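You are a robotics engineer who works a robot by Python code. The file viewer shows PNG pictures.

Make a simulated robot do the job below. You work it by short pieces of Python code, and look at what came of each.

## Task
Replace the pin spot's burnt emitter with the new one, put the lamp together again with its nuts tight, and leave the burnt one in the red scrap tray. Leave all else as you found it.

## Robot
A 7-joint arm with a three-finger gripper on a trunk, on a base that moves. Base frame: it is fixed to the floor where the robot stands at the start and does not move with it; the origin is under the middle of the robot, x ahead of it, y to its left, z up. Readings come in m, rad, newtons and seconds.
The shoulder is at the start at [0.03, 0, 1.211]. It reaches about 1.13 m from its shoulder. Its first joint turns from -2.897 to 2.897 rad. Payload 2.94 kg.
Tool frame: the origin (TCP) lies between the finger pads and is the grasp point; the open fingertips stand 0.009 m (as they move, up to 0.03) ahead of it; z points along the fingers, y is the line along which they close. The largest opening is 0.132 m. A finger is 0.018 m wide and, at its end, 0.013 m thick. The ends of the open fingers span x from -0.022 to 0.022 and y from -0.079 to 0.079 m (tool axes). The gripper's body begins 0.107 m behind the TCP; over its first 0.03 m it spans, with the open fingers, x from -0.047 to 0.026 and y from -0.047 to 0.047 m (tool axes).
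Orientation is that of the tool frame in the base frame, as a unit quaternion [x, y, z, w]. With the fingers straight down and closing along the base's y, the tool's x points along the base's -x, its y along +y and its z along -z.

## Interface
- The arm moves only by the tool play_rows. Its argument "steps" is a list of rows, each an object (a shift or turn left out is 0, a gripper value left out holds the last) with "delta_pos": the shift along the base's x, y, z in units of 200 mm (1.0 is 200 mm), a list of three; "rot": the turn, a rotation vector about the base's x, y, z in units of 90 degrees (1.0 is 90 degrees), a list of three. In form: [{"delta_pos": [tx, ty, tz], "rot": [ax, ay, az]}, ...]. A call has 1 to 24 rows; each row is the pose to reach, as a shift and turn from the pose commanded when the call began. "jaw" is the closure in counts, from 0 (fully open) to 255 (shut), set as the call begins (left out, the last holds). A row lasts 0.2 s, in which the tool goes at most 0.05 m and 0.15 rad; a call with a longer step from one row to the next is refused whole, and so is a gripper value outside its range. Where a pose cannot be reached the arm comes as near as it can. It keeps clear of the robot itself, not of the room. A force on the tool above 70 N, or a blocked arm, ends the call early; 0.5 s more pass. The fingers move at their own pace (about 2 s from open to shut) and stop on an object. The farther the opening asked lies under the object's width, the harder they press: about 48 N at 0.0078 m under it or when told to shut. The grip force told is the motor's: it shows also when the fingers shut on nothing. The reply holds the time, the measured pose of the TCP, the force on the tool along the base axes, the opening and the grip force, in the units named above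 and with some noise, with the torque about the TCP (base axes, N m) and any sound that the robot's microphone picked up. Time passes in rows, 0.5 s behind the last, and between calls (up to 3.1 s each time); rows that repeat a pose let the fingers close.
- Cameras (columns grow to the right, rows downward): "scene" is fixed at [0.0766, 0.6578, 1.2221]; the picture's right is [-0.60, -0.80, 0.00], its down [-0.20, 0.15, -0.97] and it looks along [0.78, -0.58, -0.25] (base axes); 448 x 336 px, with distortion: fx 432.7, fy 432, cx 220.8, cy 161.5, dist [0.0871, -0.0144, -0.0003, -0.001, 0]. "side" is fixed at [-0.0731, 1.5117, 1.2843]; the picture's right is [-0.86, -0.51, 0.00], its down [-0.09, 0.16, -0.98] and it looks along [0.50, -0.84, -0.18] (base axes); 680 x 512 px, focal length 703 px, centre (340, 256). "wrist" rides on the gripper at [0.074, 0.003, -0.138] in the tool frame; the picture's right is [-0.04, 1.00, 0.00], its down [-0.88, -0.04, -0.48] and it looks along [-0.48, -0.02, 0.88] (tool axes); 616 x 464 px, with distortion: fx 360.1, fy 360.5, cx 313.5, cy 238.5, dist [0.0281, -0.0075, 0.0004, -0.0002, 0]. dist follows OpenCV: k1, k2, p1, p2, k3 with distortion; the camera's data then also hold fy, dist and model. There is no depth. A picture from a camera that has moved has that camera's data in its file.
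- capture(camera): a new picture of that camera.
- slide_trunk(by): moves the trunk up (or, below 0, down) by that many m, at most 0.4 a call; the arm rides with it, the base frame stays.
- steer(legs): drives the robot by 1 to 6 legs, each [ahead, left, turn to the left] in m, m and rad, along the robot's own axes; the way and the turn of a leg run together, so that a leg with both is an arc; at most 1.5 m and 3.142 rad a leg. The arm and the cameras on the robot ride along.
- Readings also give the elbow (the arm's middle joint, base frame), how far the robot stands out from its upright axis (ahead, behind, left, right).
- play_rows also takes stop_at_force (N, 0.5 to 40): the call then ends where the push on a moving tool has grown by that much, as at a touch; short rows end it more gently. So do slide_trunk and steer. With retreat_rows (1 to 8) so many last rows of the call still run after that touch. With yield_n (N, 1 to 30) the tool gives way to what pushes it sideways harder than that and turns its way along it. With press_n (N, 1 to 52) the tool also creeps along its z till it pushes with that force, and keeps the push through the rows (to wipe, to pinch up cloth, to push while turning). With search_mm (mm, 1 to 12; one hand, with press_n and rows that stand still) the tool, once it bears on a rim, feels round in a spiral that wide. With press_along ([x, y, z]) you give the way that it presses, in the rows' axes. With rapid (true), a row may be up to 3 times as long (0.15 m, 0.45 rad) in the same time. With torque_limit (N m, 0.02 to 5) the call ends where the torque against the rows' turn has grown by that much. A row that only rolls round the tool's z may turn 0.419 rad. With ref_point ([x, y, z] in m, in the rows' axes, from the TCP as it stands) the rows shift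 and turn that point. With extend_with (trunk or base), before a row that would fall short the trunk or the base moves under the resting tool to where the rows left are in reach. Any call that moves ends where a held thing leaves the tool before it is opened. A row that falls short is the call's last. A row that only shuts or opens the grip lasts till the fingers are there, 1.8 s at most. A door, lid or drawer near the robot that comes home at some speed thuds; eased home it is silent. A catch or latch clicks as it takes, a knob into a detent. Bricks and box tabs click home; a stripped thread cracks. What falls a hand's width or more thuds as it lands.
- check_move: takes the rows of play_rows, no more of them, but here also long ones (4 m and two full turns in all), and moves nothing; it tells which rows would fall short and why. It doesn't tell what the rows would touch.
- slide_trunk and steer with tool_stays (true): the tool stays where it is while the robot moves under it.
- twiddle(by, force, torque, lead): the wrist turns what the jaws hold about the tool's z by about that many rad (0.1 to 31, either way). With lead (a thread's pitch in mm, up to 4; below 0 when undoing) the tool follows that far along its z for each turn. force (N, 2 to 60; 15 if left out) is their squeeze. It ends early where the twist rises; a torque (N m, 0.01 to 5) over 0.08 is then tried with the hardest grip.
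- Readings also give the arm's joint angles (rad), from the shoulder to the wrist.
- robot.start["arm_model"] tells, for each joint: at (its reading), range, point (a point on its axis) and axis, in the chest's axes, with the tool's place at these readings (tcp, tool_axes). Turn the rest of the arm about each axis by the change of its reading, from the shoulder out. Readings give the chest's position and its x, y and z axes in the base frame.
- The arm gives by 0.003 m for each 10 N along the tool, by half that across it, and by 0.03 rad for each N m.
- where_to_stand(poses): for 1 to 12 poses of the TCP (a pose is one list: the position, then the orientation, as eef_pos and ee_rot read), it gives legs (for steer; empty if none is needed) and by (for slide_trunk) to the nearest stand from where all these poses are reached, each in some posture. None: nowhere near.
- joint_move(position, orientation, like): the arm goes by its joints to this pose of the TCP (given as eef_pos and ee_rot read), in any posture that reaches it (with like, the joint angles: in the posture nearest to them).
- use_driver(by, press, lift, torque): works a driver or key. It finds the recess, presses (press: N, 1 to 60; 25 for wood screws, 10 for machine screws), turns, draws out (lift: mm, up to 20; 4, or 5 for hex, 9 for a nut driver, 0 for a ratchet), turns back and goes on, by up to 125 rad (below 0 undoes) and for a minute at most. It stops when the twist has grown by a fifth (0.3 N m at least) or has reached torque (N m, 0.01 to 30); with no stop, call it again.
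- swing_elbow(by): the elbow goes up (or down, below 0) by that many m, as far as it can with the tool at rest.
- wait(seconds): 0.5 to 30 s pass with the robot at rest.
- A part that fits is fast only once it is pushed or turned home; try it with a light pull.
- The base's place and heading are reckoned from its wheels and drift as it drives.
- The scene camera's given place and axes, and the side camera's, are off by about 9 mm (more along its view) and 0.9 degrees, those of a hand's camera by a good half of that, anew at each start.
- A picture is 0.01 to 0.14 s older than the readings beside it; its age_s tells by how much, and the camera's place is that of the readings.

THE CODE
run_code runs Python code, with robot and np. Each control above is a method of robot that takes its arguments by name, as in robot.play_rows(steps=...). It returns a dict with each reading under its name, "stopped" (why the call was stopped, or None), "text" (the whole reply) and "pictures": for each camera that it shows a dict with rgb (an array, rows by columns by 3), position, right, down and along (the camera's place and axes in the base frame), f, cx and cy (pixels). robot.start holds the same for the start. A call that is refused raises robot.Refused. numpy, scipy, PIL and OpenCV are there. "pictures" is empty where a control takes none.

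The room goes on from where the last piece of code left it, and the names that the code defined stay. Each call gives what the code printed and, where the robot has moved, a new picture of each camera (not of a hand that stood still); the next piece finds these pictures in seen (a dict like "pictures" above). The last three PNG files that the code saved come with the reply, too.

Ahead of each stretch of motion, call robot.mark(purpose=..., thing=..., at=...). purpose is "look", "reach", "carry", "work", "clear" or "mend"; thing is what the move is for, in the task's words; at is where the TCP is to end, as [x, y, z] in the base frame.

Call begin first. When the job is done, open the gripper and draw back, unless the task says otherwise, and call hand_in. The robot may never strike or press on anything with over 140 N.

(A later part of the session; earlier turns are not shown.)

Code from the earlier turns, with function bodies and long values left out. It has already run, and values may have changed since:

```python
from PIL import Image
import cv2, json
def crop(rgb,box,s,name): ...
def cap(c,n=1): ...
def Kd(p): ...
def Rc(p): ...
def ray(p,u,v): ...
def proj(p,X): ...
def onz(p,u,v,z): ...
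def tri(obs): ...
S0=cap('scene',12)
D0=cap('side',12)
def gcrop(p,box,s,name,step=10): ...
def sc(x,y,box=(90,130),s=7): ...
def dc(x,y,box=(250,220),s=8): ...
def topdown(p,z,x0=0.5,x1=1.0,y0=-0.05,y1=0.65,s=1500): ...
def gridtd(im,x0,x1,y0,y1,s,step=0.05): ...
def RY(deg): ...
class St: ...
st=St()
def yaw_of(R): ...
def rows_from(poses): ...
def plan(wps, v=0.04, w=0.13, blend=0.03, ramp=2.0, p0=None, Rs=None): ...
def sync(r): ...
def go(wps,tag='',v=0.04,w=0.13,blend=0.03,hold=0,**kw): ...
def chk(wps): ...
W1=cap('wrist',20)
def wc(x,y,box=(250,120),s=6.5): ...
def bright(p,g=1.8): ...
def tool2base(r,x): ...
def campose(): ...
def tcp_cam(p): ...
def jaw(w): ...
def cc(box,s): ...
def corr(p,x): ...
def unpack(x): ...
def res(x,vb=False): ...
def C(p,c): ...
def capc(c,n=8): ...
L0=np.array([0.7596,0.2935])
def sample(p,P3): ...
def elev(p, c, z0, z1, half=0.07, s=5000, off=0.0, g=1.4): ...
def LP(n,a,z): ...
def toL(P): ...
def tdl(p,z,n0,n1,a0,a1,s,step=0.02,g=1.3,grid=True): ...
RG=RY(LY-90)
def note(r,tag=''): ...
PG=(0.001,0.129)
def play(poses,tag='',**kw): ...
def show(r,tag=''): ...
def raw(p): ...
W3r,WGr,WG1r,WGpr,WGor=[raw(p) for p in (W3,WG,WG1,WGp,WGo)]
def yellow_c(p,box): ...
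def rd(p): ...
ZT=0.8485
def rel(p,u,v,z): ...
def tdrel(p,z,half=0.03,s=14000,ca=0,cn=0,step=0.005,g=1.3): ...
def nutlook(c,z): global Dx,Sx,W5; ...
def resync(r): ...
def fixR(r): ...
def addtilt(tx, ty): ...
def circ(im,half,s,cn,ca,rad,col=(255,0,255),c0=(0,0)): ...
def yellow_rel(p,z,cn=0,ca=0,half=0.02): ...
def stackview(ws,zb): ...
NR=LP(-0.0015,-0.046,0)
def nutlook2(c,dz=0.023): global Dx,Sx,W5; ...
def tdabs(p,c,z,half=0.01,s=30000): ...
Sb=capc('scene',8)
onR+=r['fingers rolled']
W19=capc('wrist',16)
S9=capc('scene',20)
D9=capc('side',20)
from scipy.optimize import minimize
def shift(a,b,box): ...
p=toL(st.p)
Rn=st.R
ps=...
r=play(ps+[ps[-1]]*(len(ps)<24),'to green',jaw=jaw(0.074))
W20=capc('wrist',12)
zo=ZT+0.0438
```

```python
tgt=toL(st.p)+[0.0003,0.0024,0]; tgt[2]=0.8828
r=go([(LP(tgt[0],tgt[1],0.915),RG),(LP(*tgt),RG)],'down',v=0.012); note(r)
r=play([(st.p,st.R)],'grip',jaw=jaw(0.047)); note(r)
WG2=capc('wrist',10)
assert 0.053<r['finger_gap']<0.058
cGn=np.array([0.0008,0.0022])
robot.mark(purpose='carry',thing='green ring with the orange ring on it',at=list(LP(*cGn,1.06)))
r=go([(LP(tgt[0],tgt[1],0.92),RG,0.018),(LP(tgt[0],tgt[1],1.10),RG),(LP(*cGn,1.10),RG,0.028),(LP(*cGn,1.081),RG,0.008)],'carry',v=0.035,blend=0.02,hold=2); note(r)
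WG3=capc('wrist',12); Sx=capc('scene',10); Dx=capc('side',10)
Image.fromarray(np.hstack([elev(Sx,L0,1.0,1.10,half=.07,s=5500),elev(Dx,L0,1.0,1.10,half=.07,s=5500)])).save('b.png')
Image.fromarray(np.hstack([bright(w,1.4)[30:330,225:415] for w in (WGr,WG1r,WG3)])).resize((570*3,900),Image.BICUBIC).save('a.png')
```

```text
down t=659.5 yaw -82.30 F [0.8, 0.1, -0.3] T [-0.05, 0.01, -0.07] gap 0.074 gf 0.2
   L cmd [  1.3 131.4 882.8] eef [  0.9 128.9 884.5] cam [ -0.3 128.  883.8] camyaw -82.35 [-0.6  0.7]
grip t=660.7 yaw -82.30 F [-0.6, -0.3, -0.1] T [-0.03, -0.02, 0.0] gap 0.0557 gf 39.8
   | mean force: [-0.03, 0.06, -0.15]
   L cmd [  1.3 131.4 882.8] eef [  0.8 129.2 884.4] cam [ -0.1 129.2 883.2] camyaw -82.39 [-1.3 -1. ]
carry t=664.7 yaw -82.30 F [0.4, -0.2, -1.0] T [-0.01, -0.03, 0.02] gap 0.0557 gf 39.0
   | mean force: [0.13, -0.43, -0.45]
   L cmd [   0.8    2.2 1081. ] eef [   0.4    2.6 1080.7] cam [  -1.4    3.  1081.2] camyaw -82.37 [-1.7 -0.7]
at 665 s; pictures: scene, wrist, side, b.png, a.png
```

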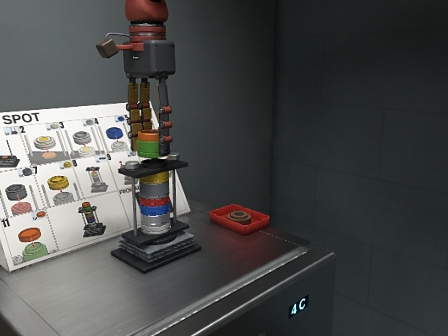

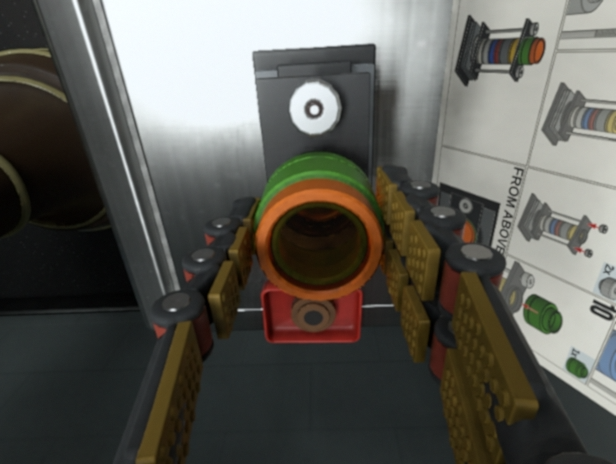

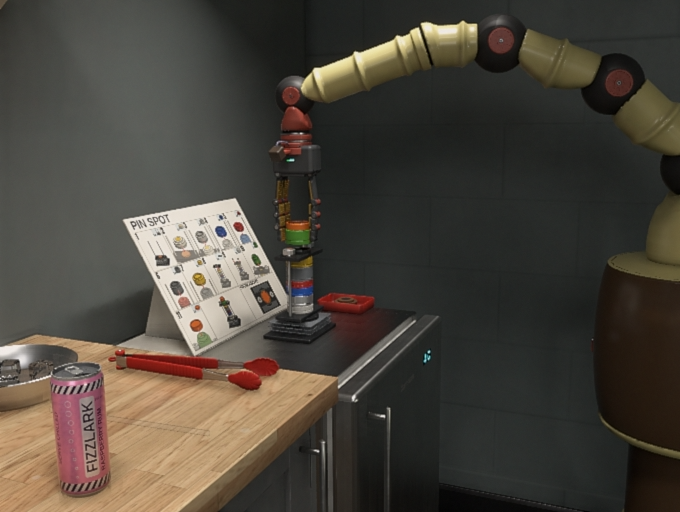

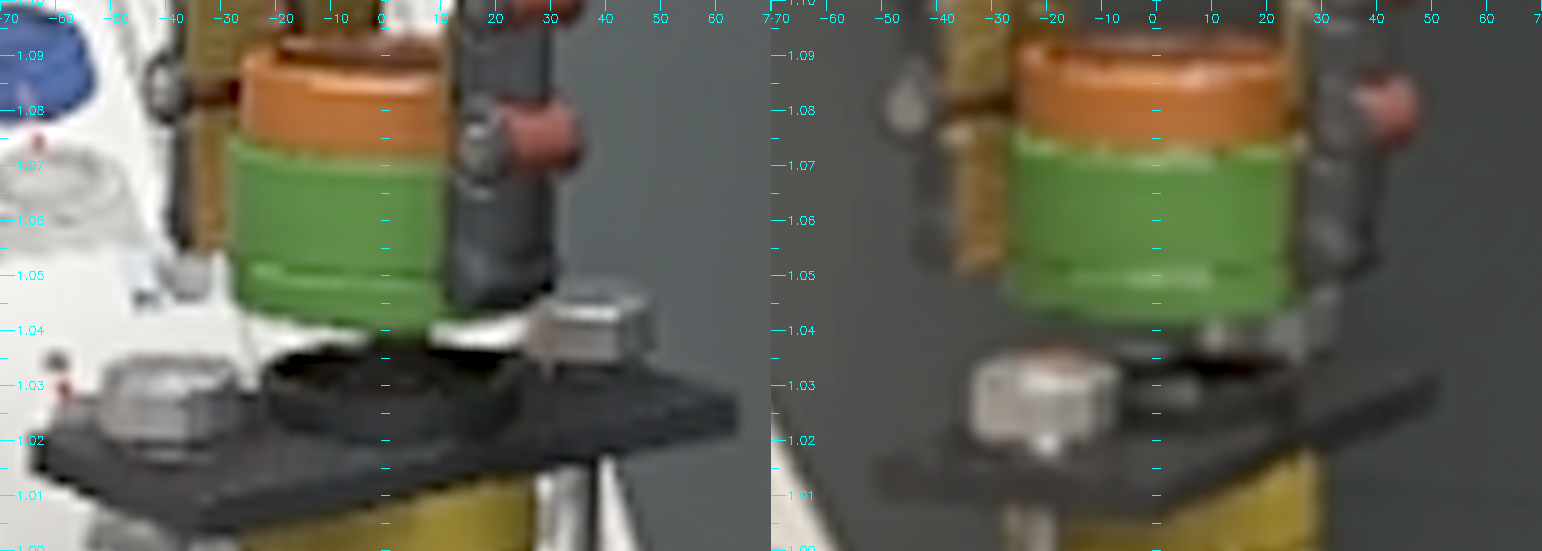

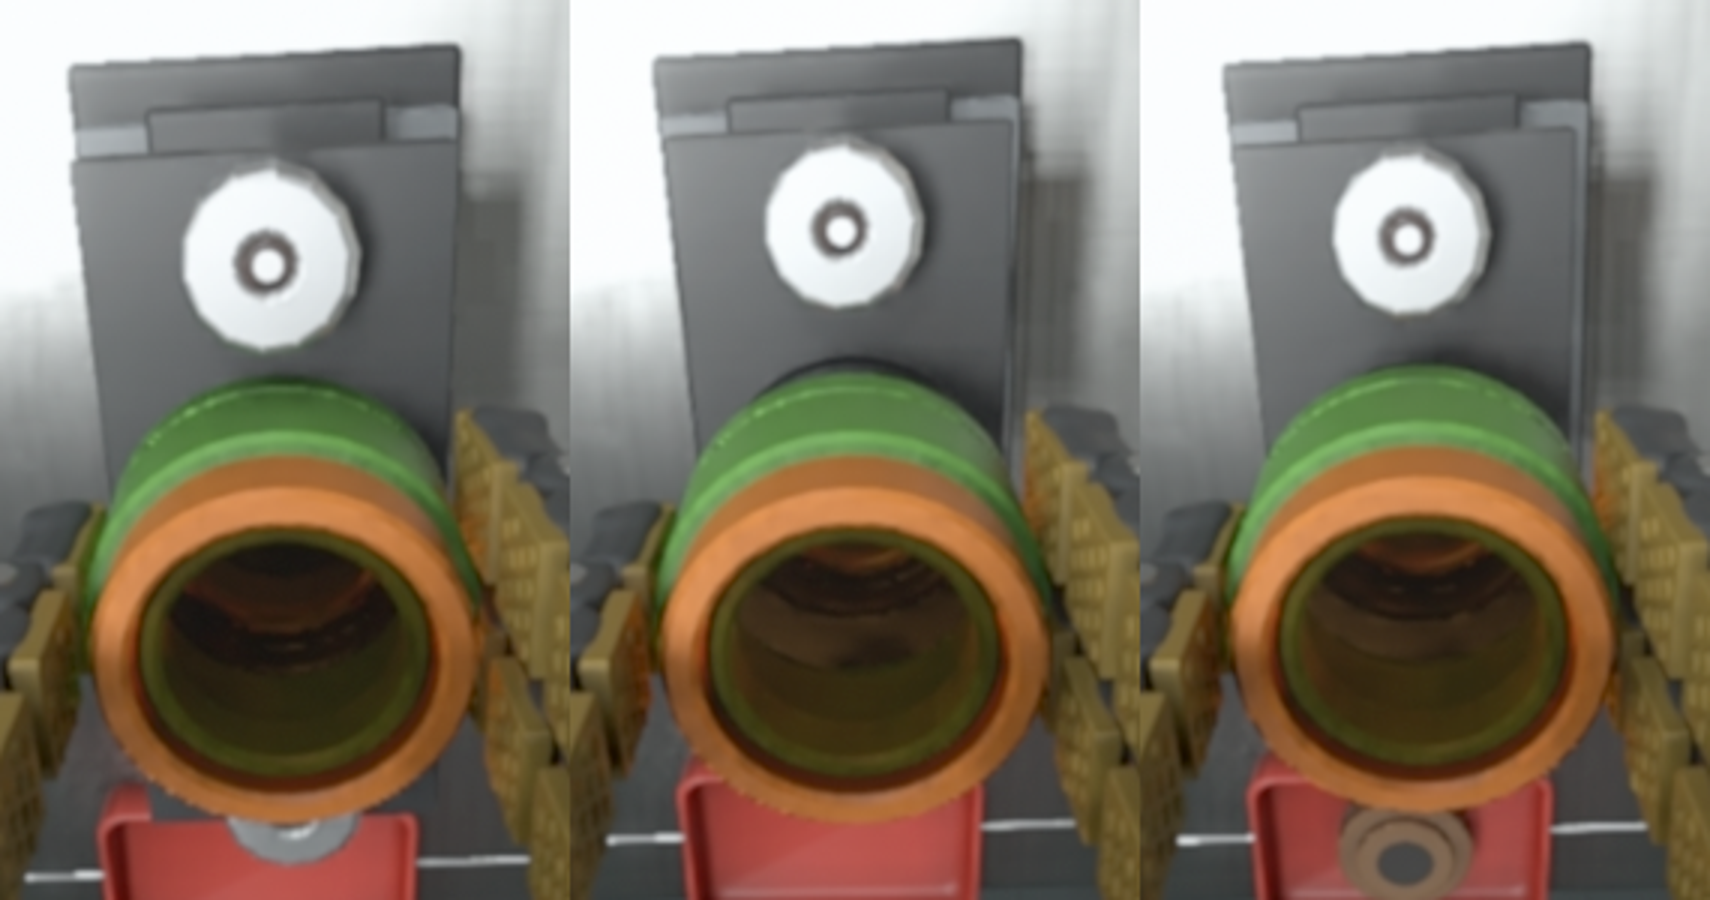

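```python
tgt=toL(st.p)+[0.0001,-0.0015,0]
robot.mark(purpose='work',thing='green ring with the orange ring on it',at=list(LP(tgt[0],tgt[1],1.0605)))
r=go([(LP(tgt[0],tgt[1],1.075),RG,0.003),(LP(tgt[0],tgt[1],1.052),RG,0.0016)],'snap',blend=0.002,stop_at_force=20); note(r)
WG4=capc('wrist',12); Sx=capc('scene',12); Dx=capc('side',12)
Image.fromarray(np.vstack([np.hstack([elev(p_,L0,1.0,1.085,half=.07,s=5500) for p_ in ps]) for ps in ((C(S0,'scene'),C(D0,'side')),(Sx,Dx))])).save('b.png')
Image.fromarray(np.hstack([bright(w,1.4)[30:330,225:415] for w in (WGr,WG4)])).resize((380*3,900),Image.BICUBIC).save('a.png')
```

```text
snap t=668.7 yaw -82.30 F [-4.6, 4.3, 14.3] T [-0.09, 0.23, 0.0] gap 0.0557 gf 38.6
   | heard: snap
   L cmd [   0.9    0.7 1052. ] eef [   0.7    1.3 1061.8] cam [   0.4    0.5 1061.6] camyaw -82.32 [-1.   0.1]
at 669 s; pictures: scene, wrist, side, b.png, a.png
```

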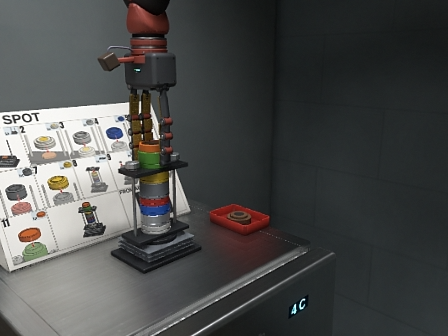

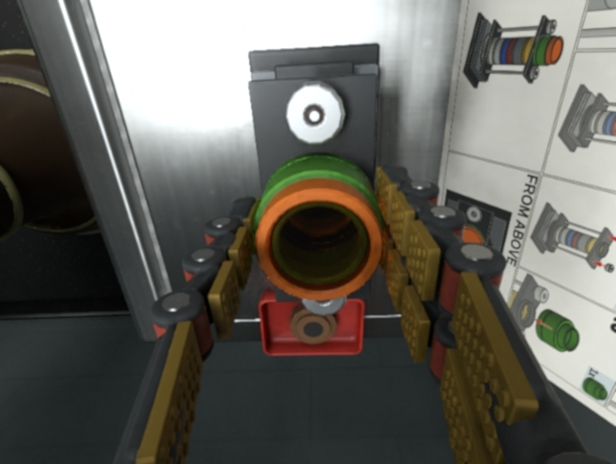

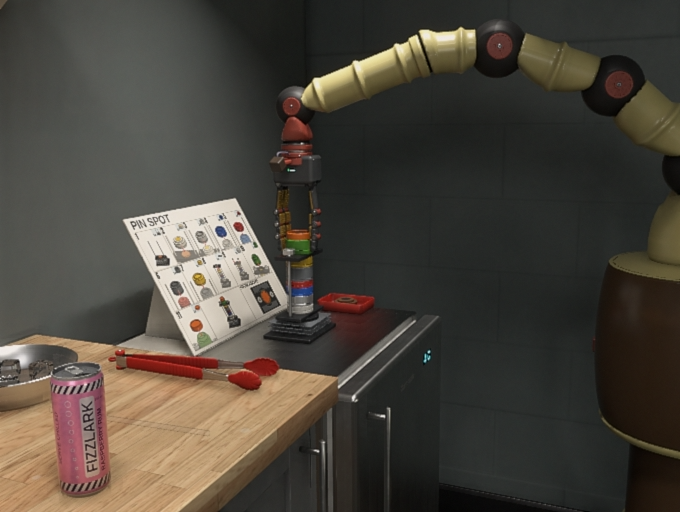

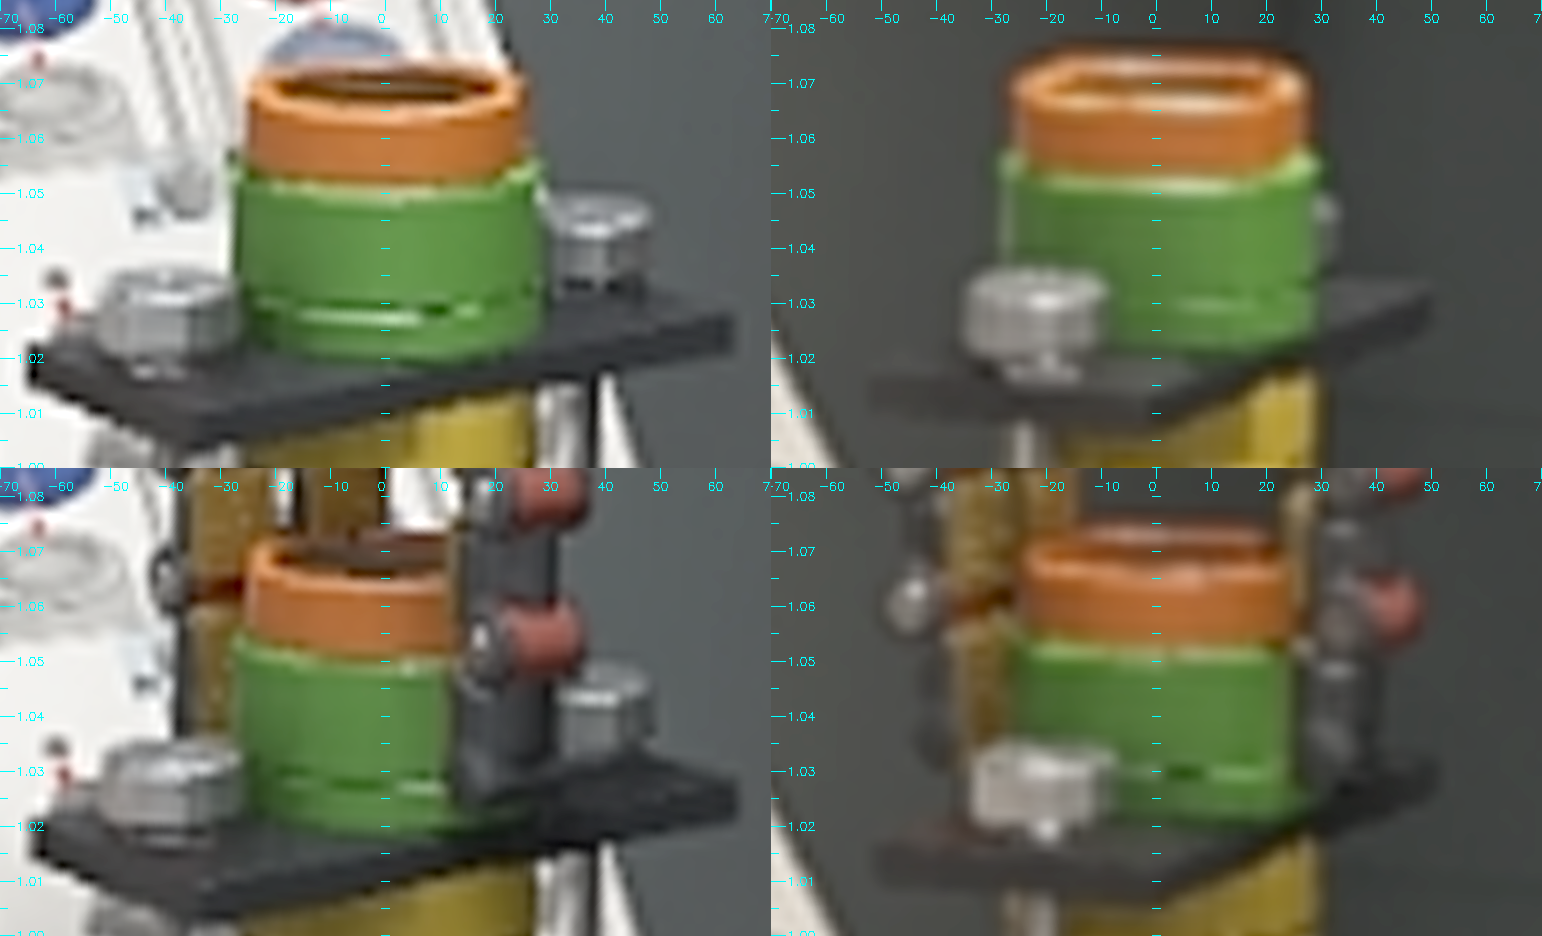

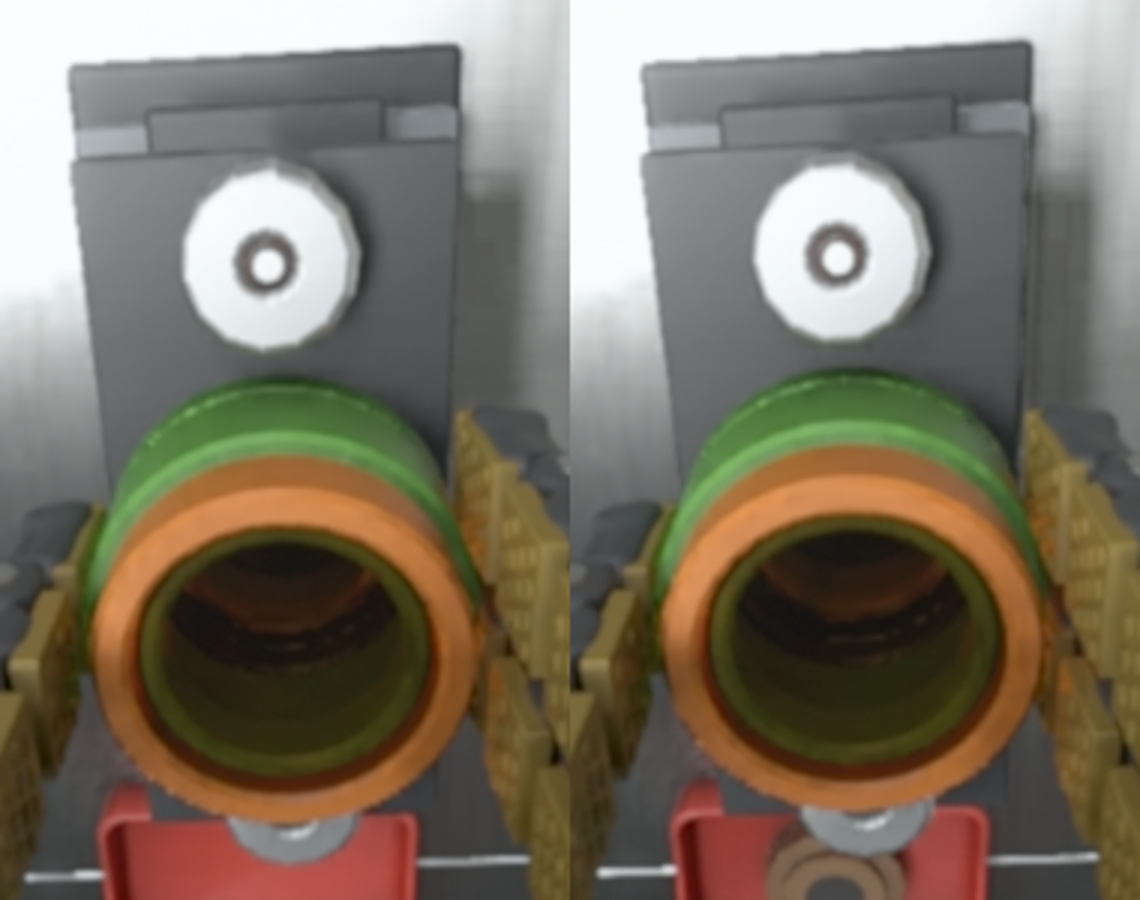

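```python
robot.mark(purpose='clear',thing='pin spot',at=[0.58,0.16,1.17])
r=play([(LP(0.0006,0.0011,1.056),RG)]+[(LP(0.0004,0.0014,1.0603),RG)]*5,'open',jaw=jaw(0.080)); note(r)
assert r['finger_gap']>0.068
r=go([(LP(0.0004,0.0014,1.135),RG,0.025),((0.58,0.16,1.17),RG)],'back',v=0.04,blend=0.02,jaw=0) if False else go([(LP(0.0004,0.0014,1.14),RG,0.025),((0.58,0.16,1.17),RG)],'back',v=0.04,blend=0.02,jaw=0); note(r)
Sx=capc('scene',16); Dx=capc('side',16)
Image.fromarray(np.hstack([elev(p_,L0,0.84,1.085,half=.07,s=4500) for p_ in (C(S0,'scene'),Sx)])).save('a.png')
Image.fromarray(np.hstack([elev(p_,L0,0.84,1.085,half=.07,s=4500) for p_ in (C(D0,'side'),Dx)])).save('b.png')
Image.fromarray(np.hstack([np.array(gcrop(p_,(80,130,290,320),3.5,None,50)) for p_ in (S0,Sx)])).save('c.png')
for nm,box in (('tray',(240,218,262,238)),('sheet',(40,170,80,200))): print(nm,shift(S0,Sx,box))
```

```text
open t=670.0 yaw -82.30 F [0.5, 0.0, 0.3] T [0.01, -0.02, 0.01] gap 0.0802 gf 0.0
   | mean force: [-0.02, -0.42, -0.01]
   L cmd [   0.4    1.4 1060.3] eef [  -0.4   -0.6 1059.8] cam [  -1.2    0.3 1060.3] camyaw -82.37 [-2.9 -0.2]
back t=672.7 yaw -82.46 F [0.5, 0.1, -0.4] T [0.0, -0.05, 0.01] gap 0.1319 gf 0.1
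   L cmd [-195.3 -109.3 1170. ] eef [-192.  -111.8 1171.2] cam [-196.5 -110.6 1171.4] camyaw -82.34 [-0.5 -0.3]
tray (array([0.27, 0.41]), np.float64(0.612))
sheet (array([0., 0.]), np.float64(1.0))
at 673 s; pictures: scene, wrist, side, a.png, b.png, c.png
```

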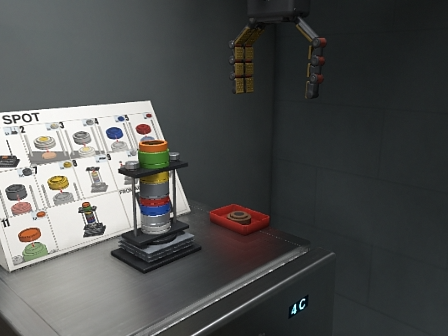

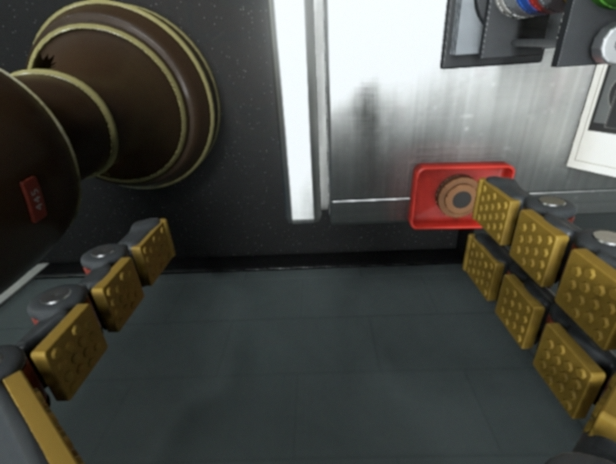

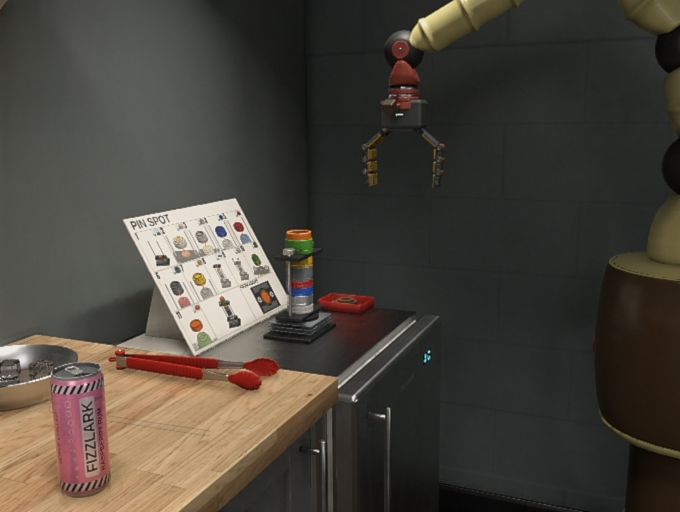

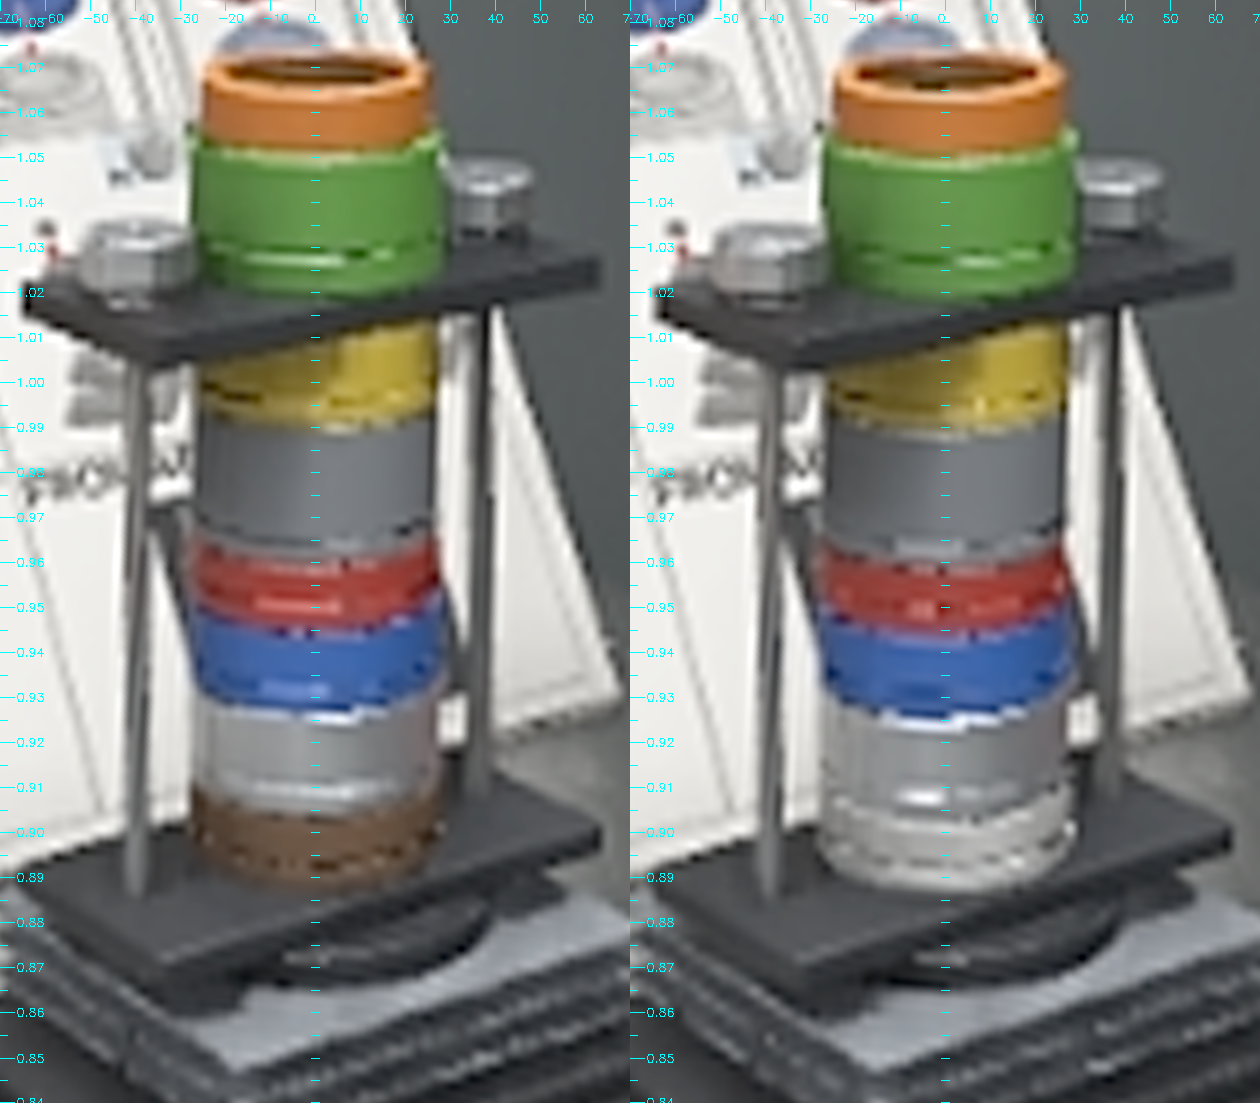

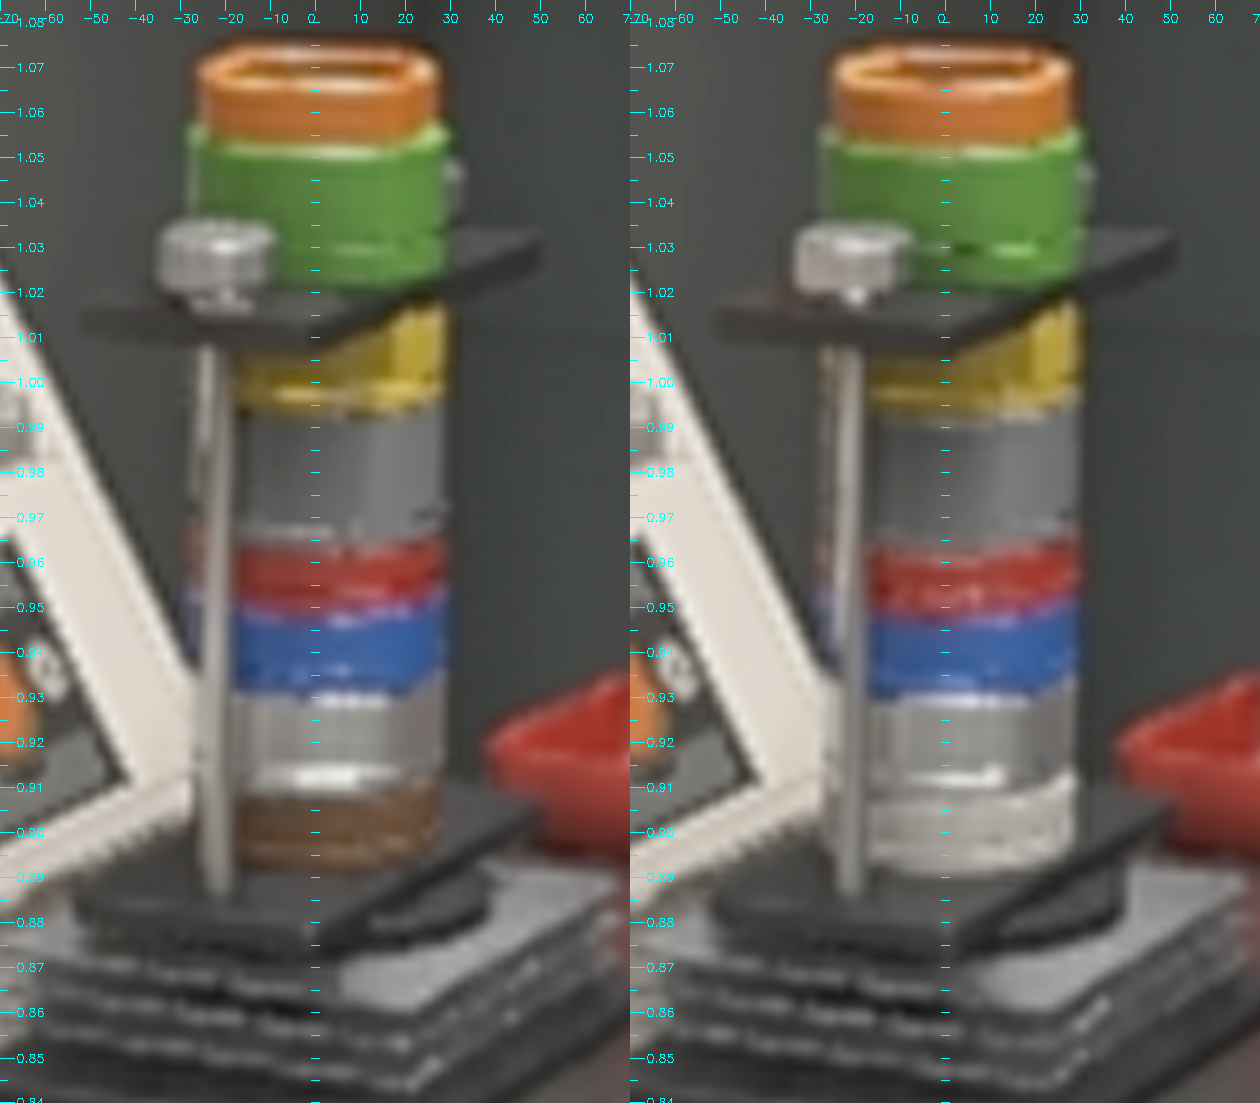

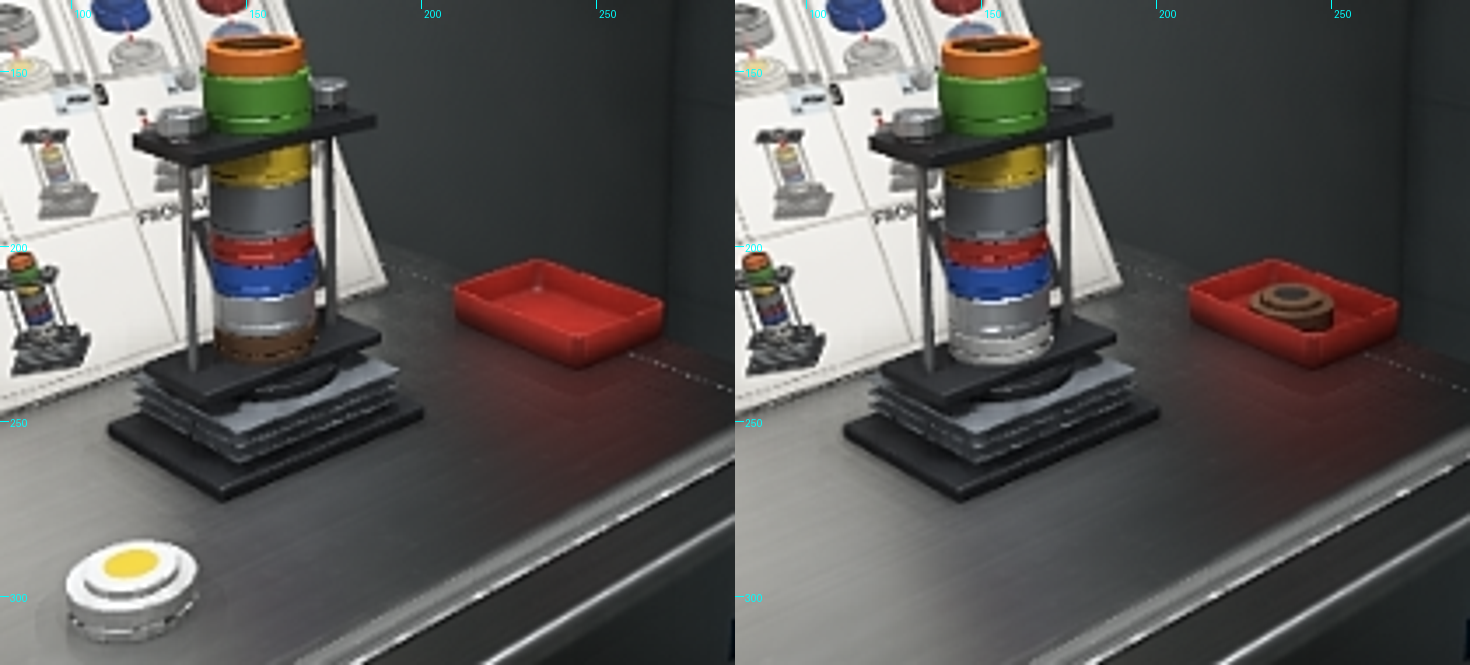

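Request:
hand_in()

```text
Handed in.
```

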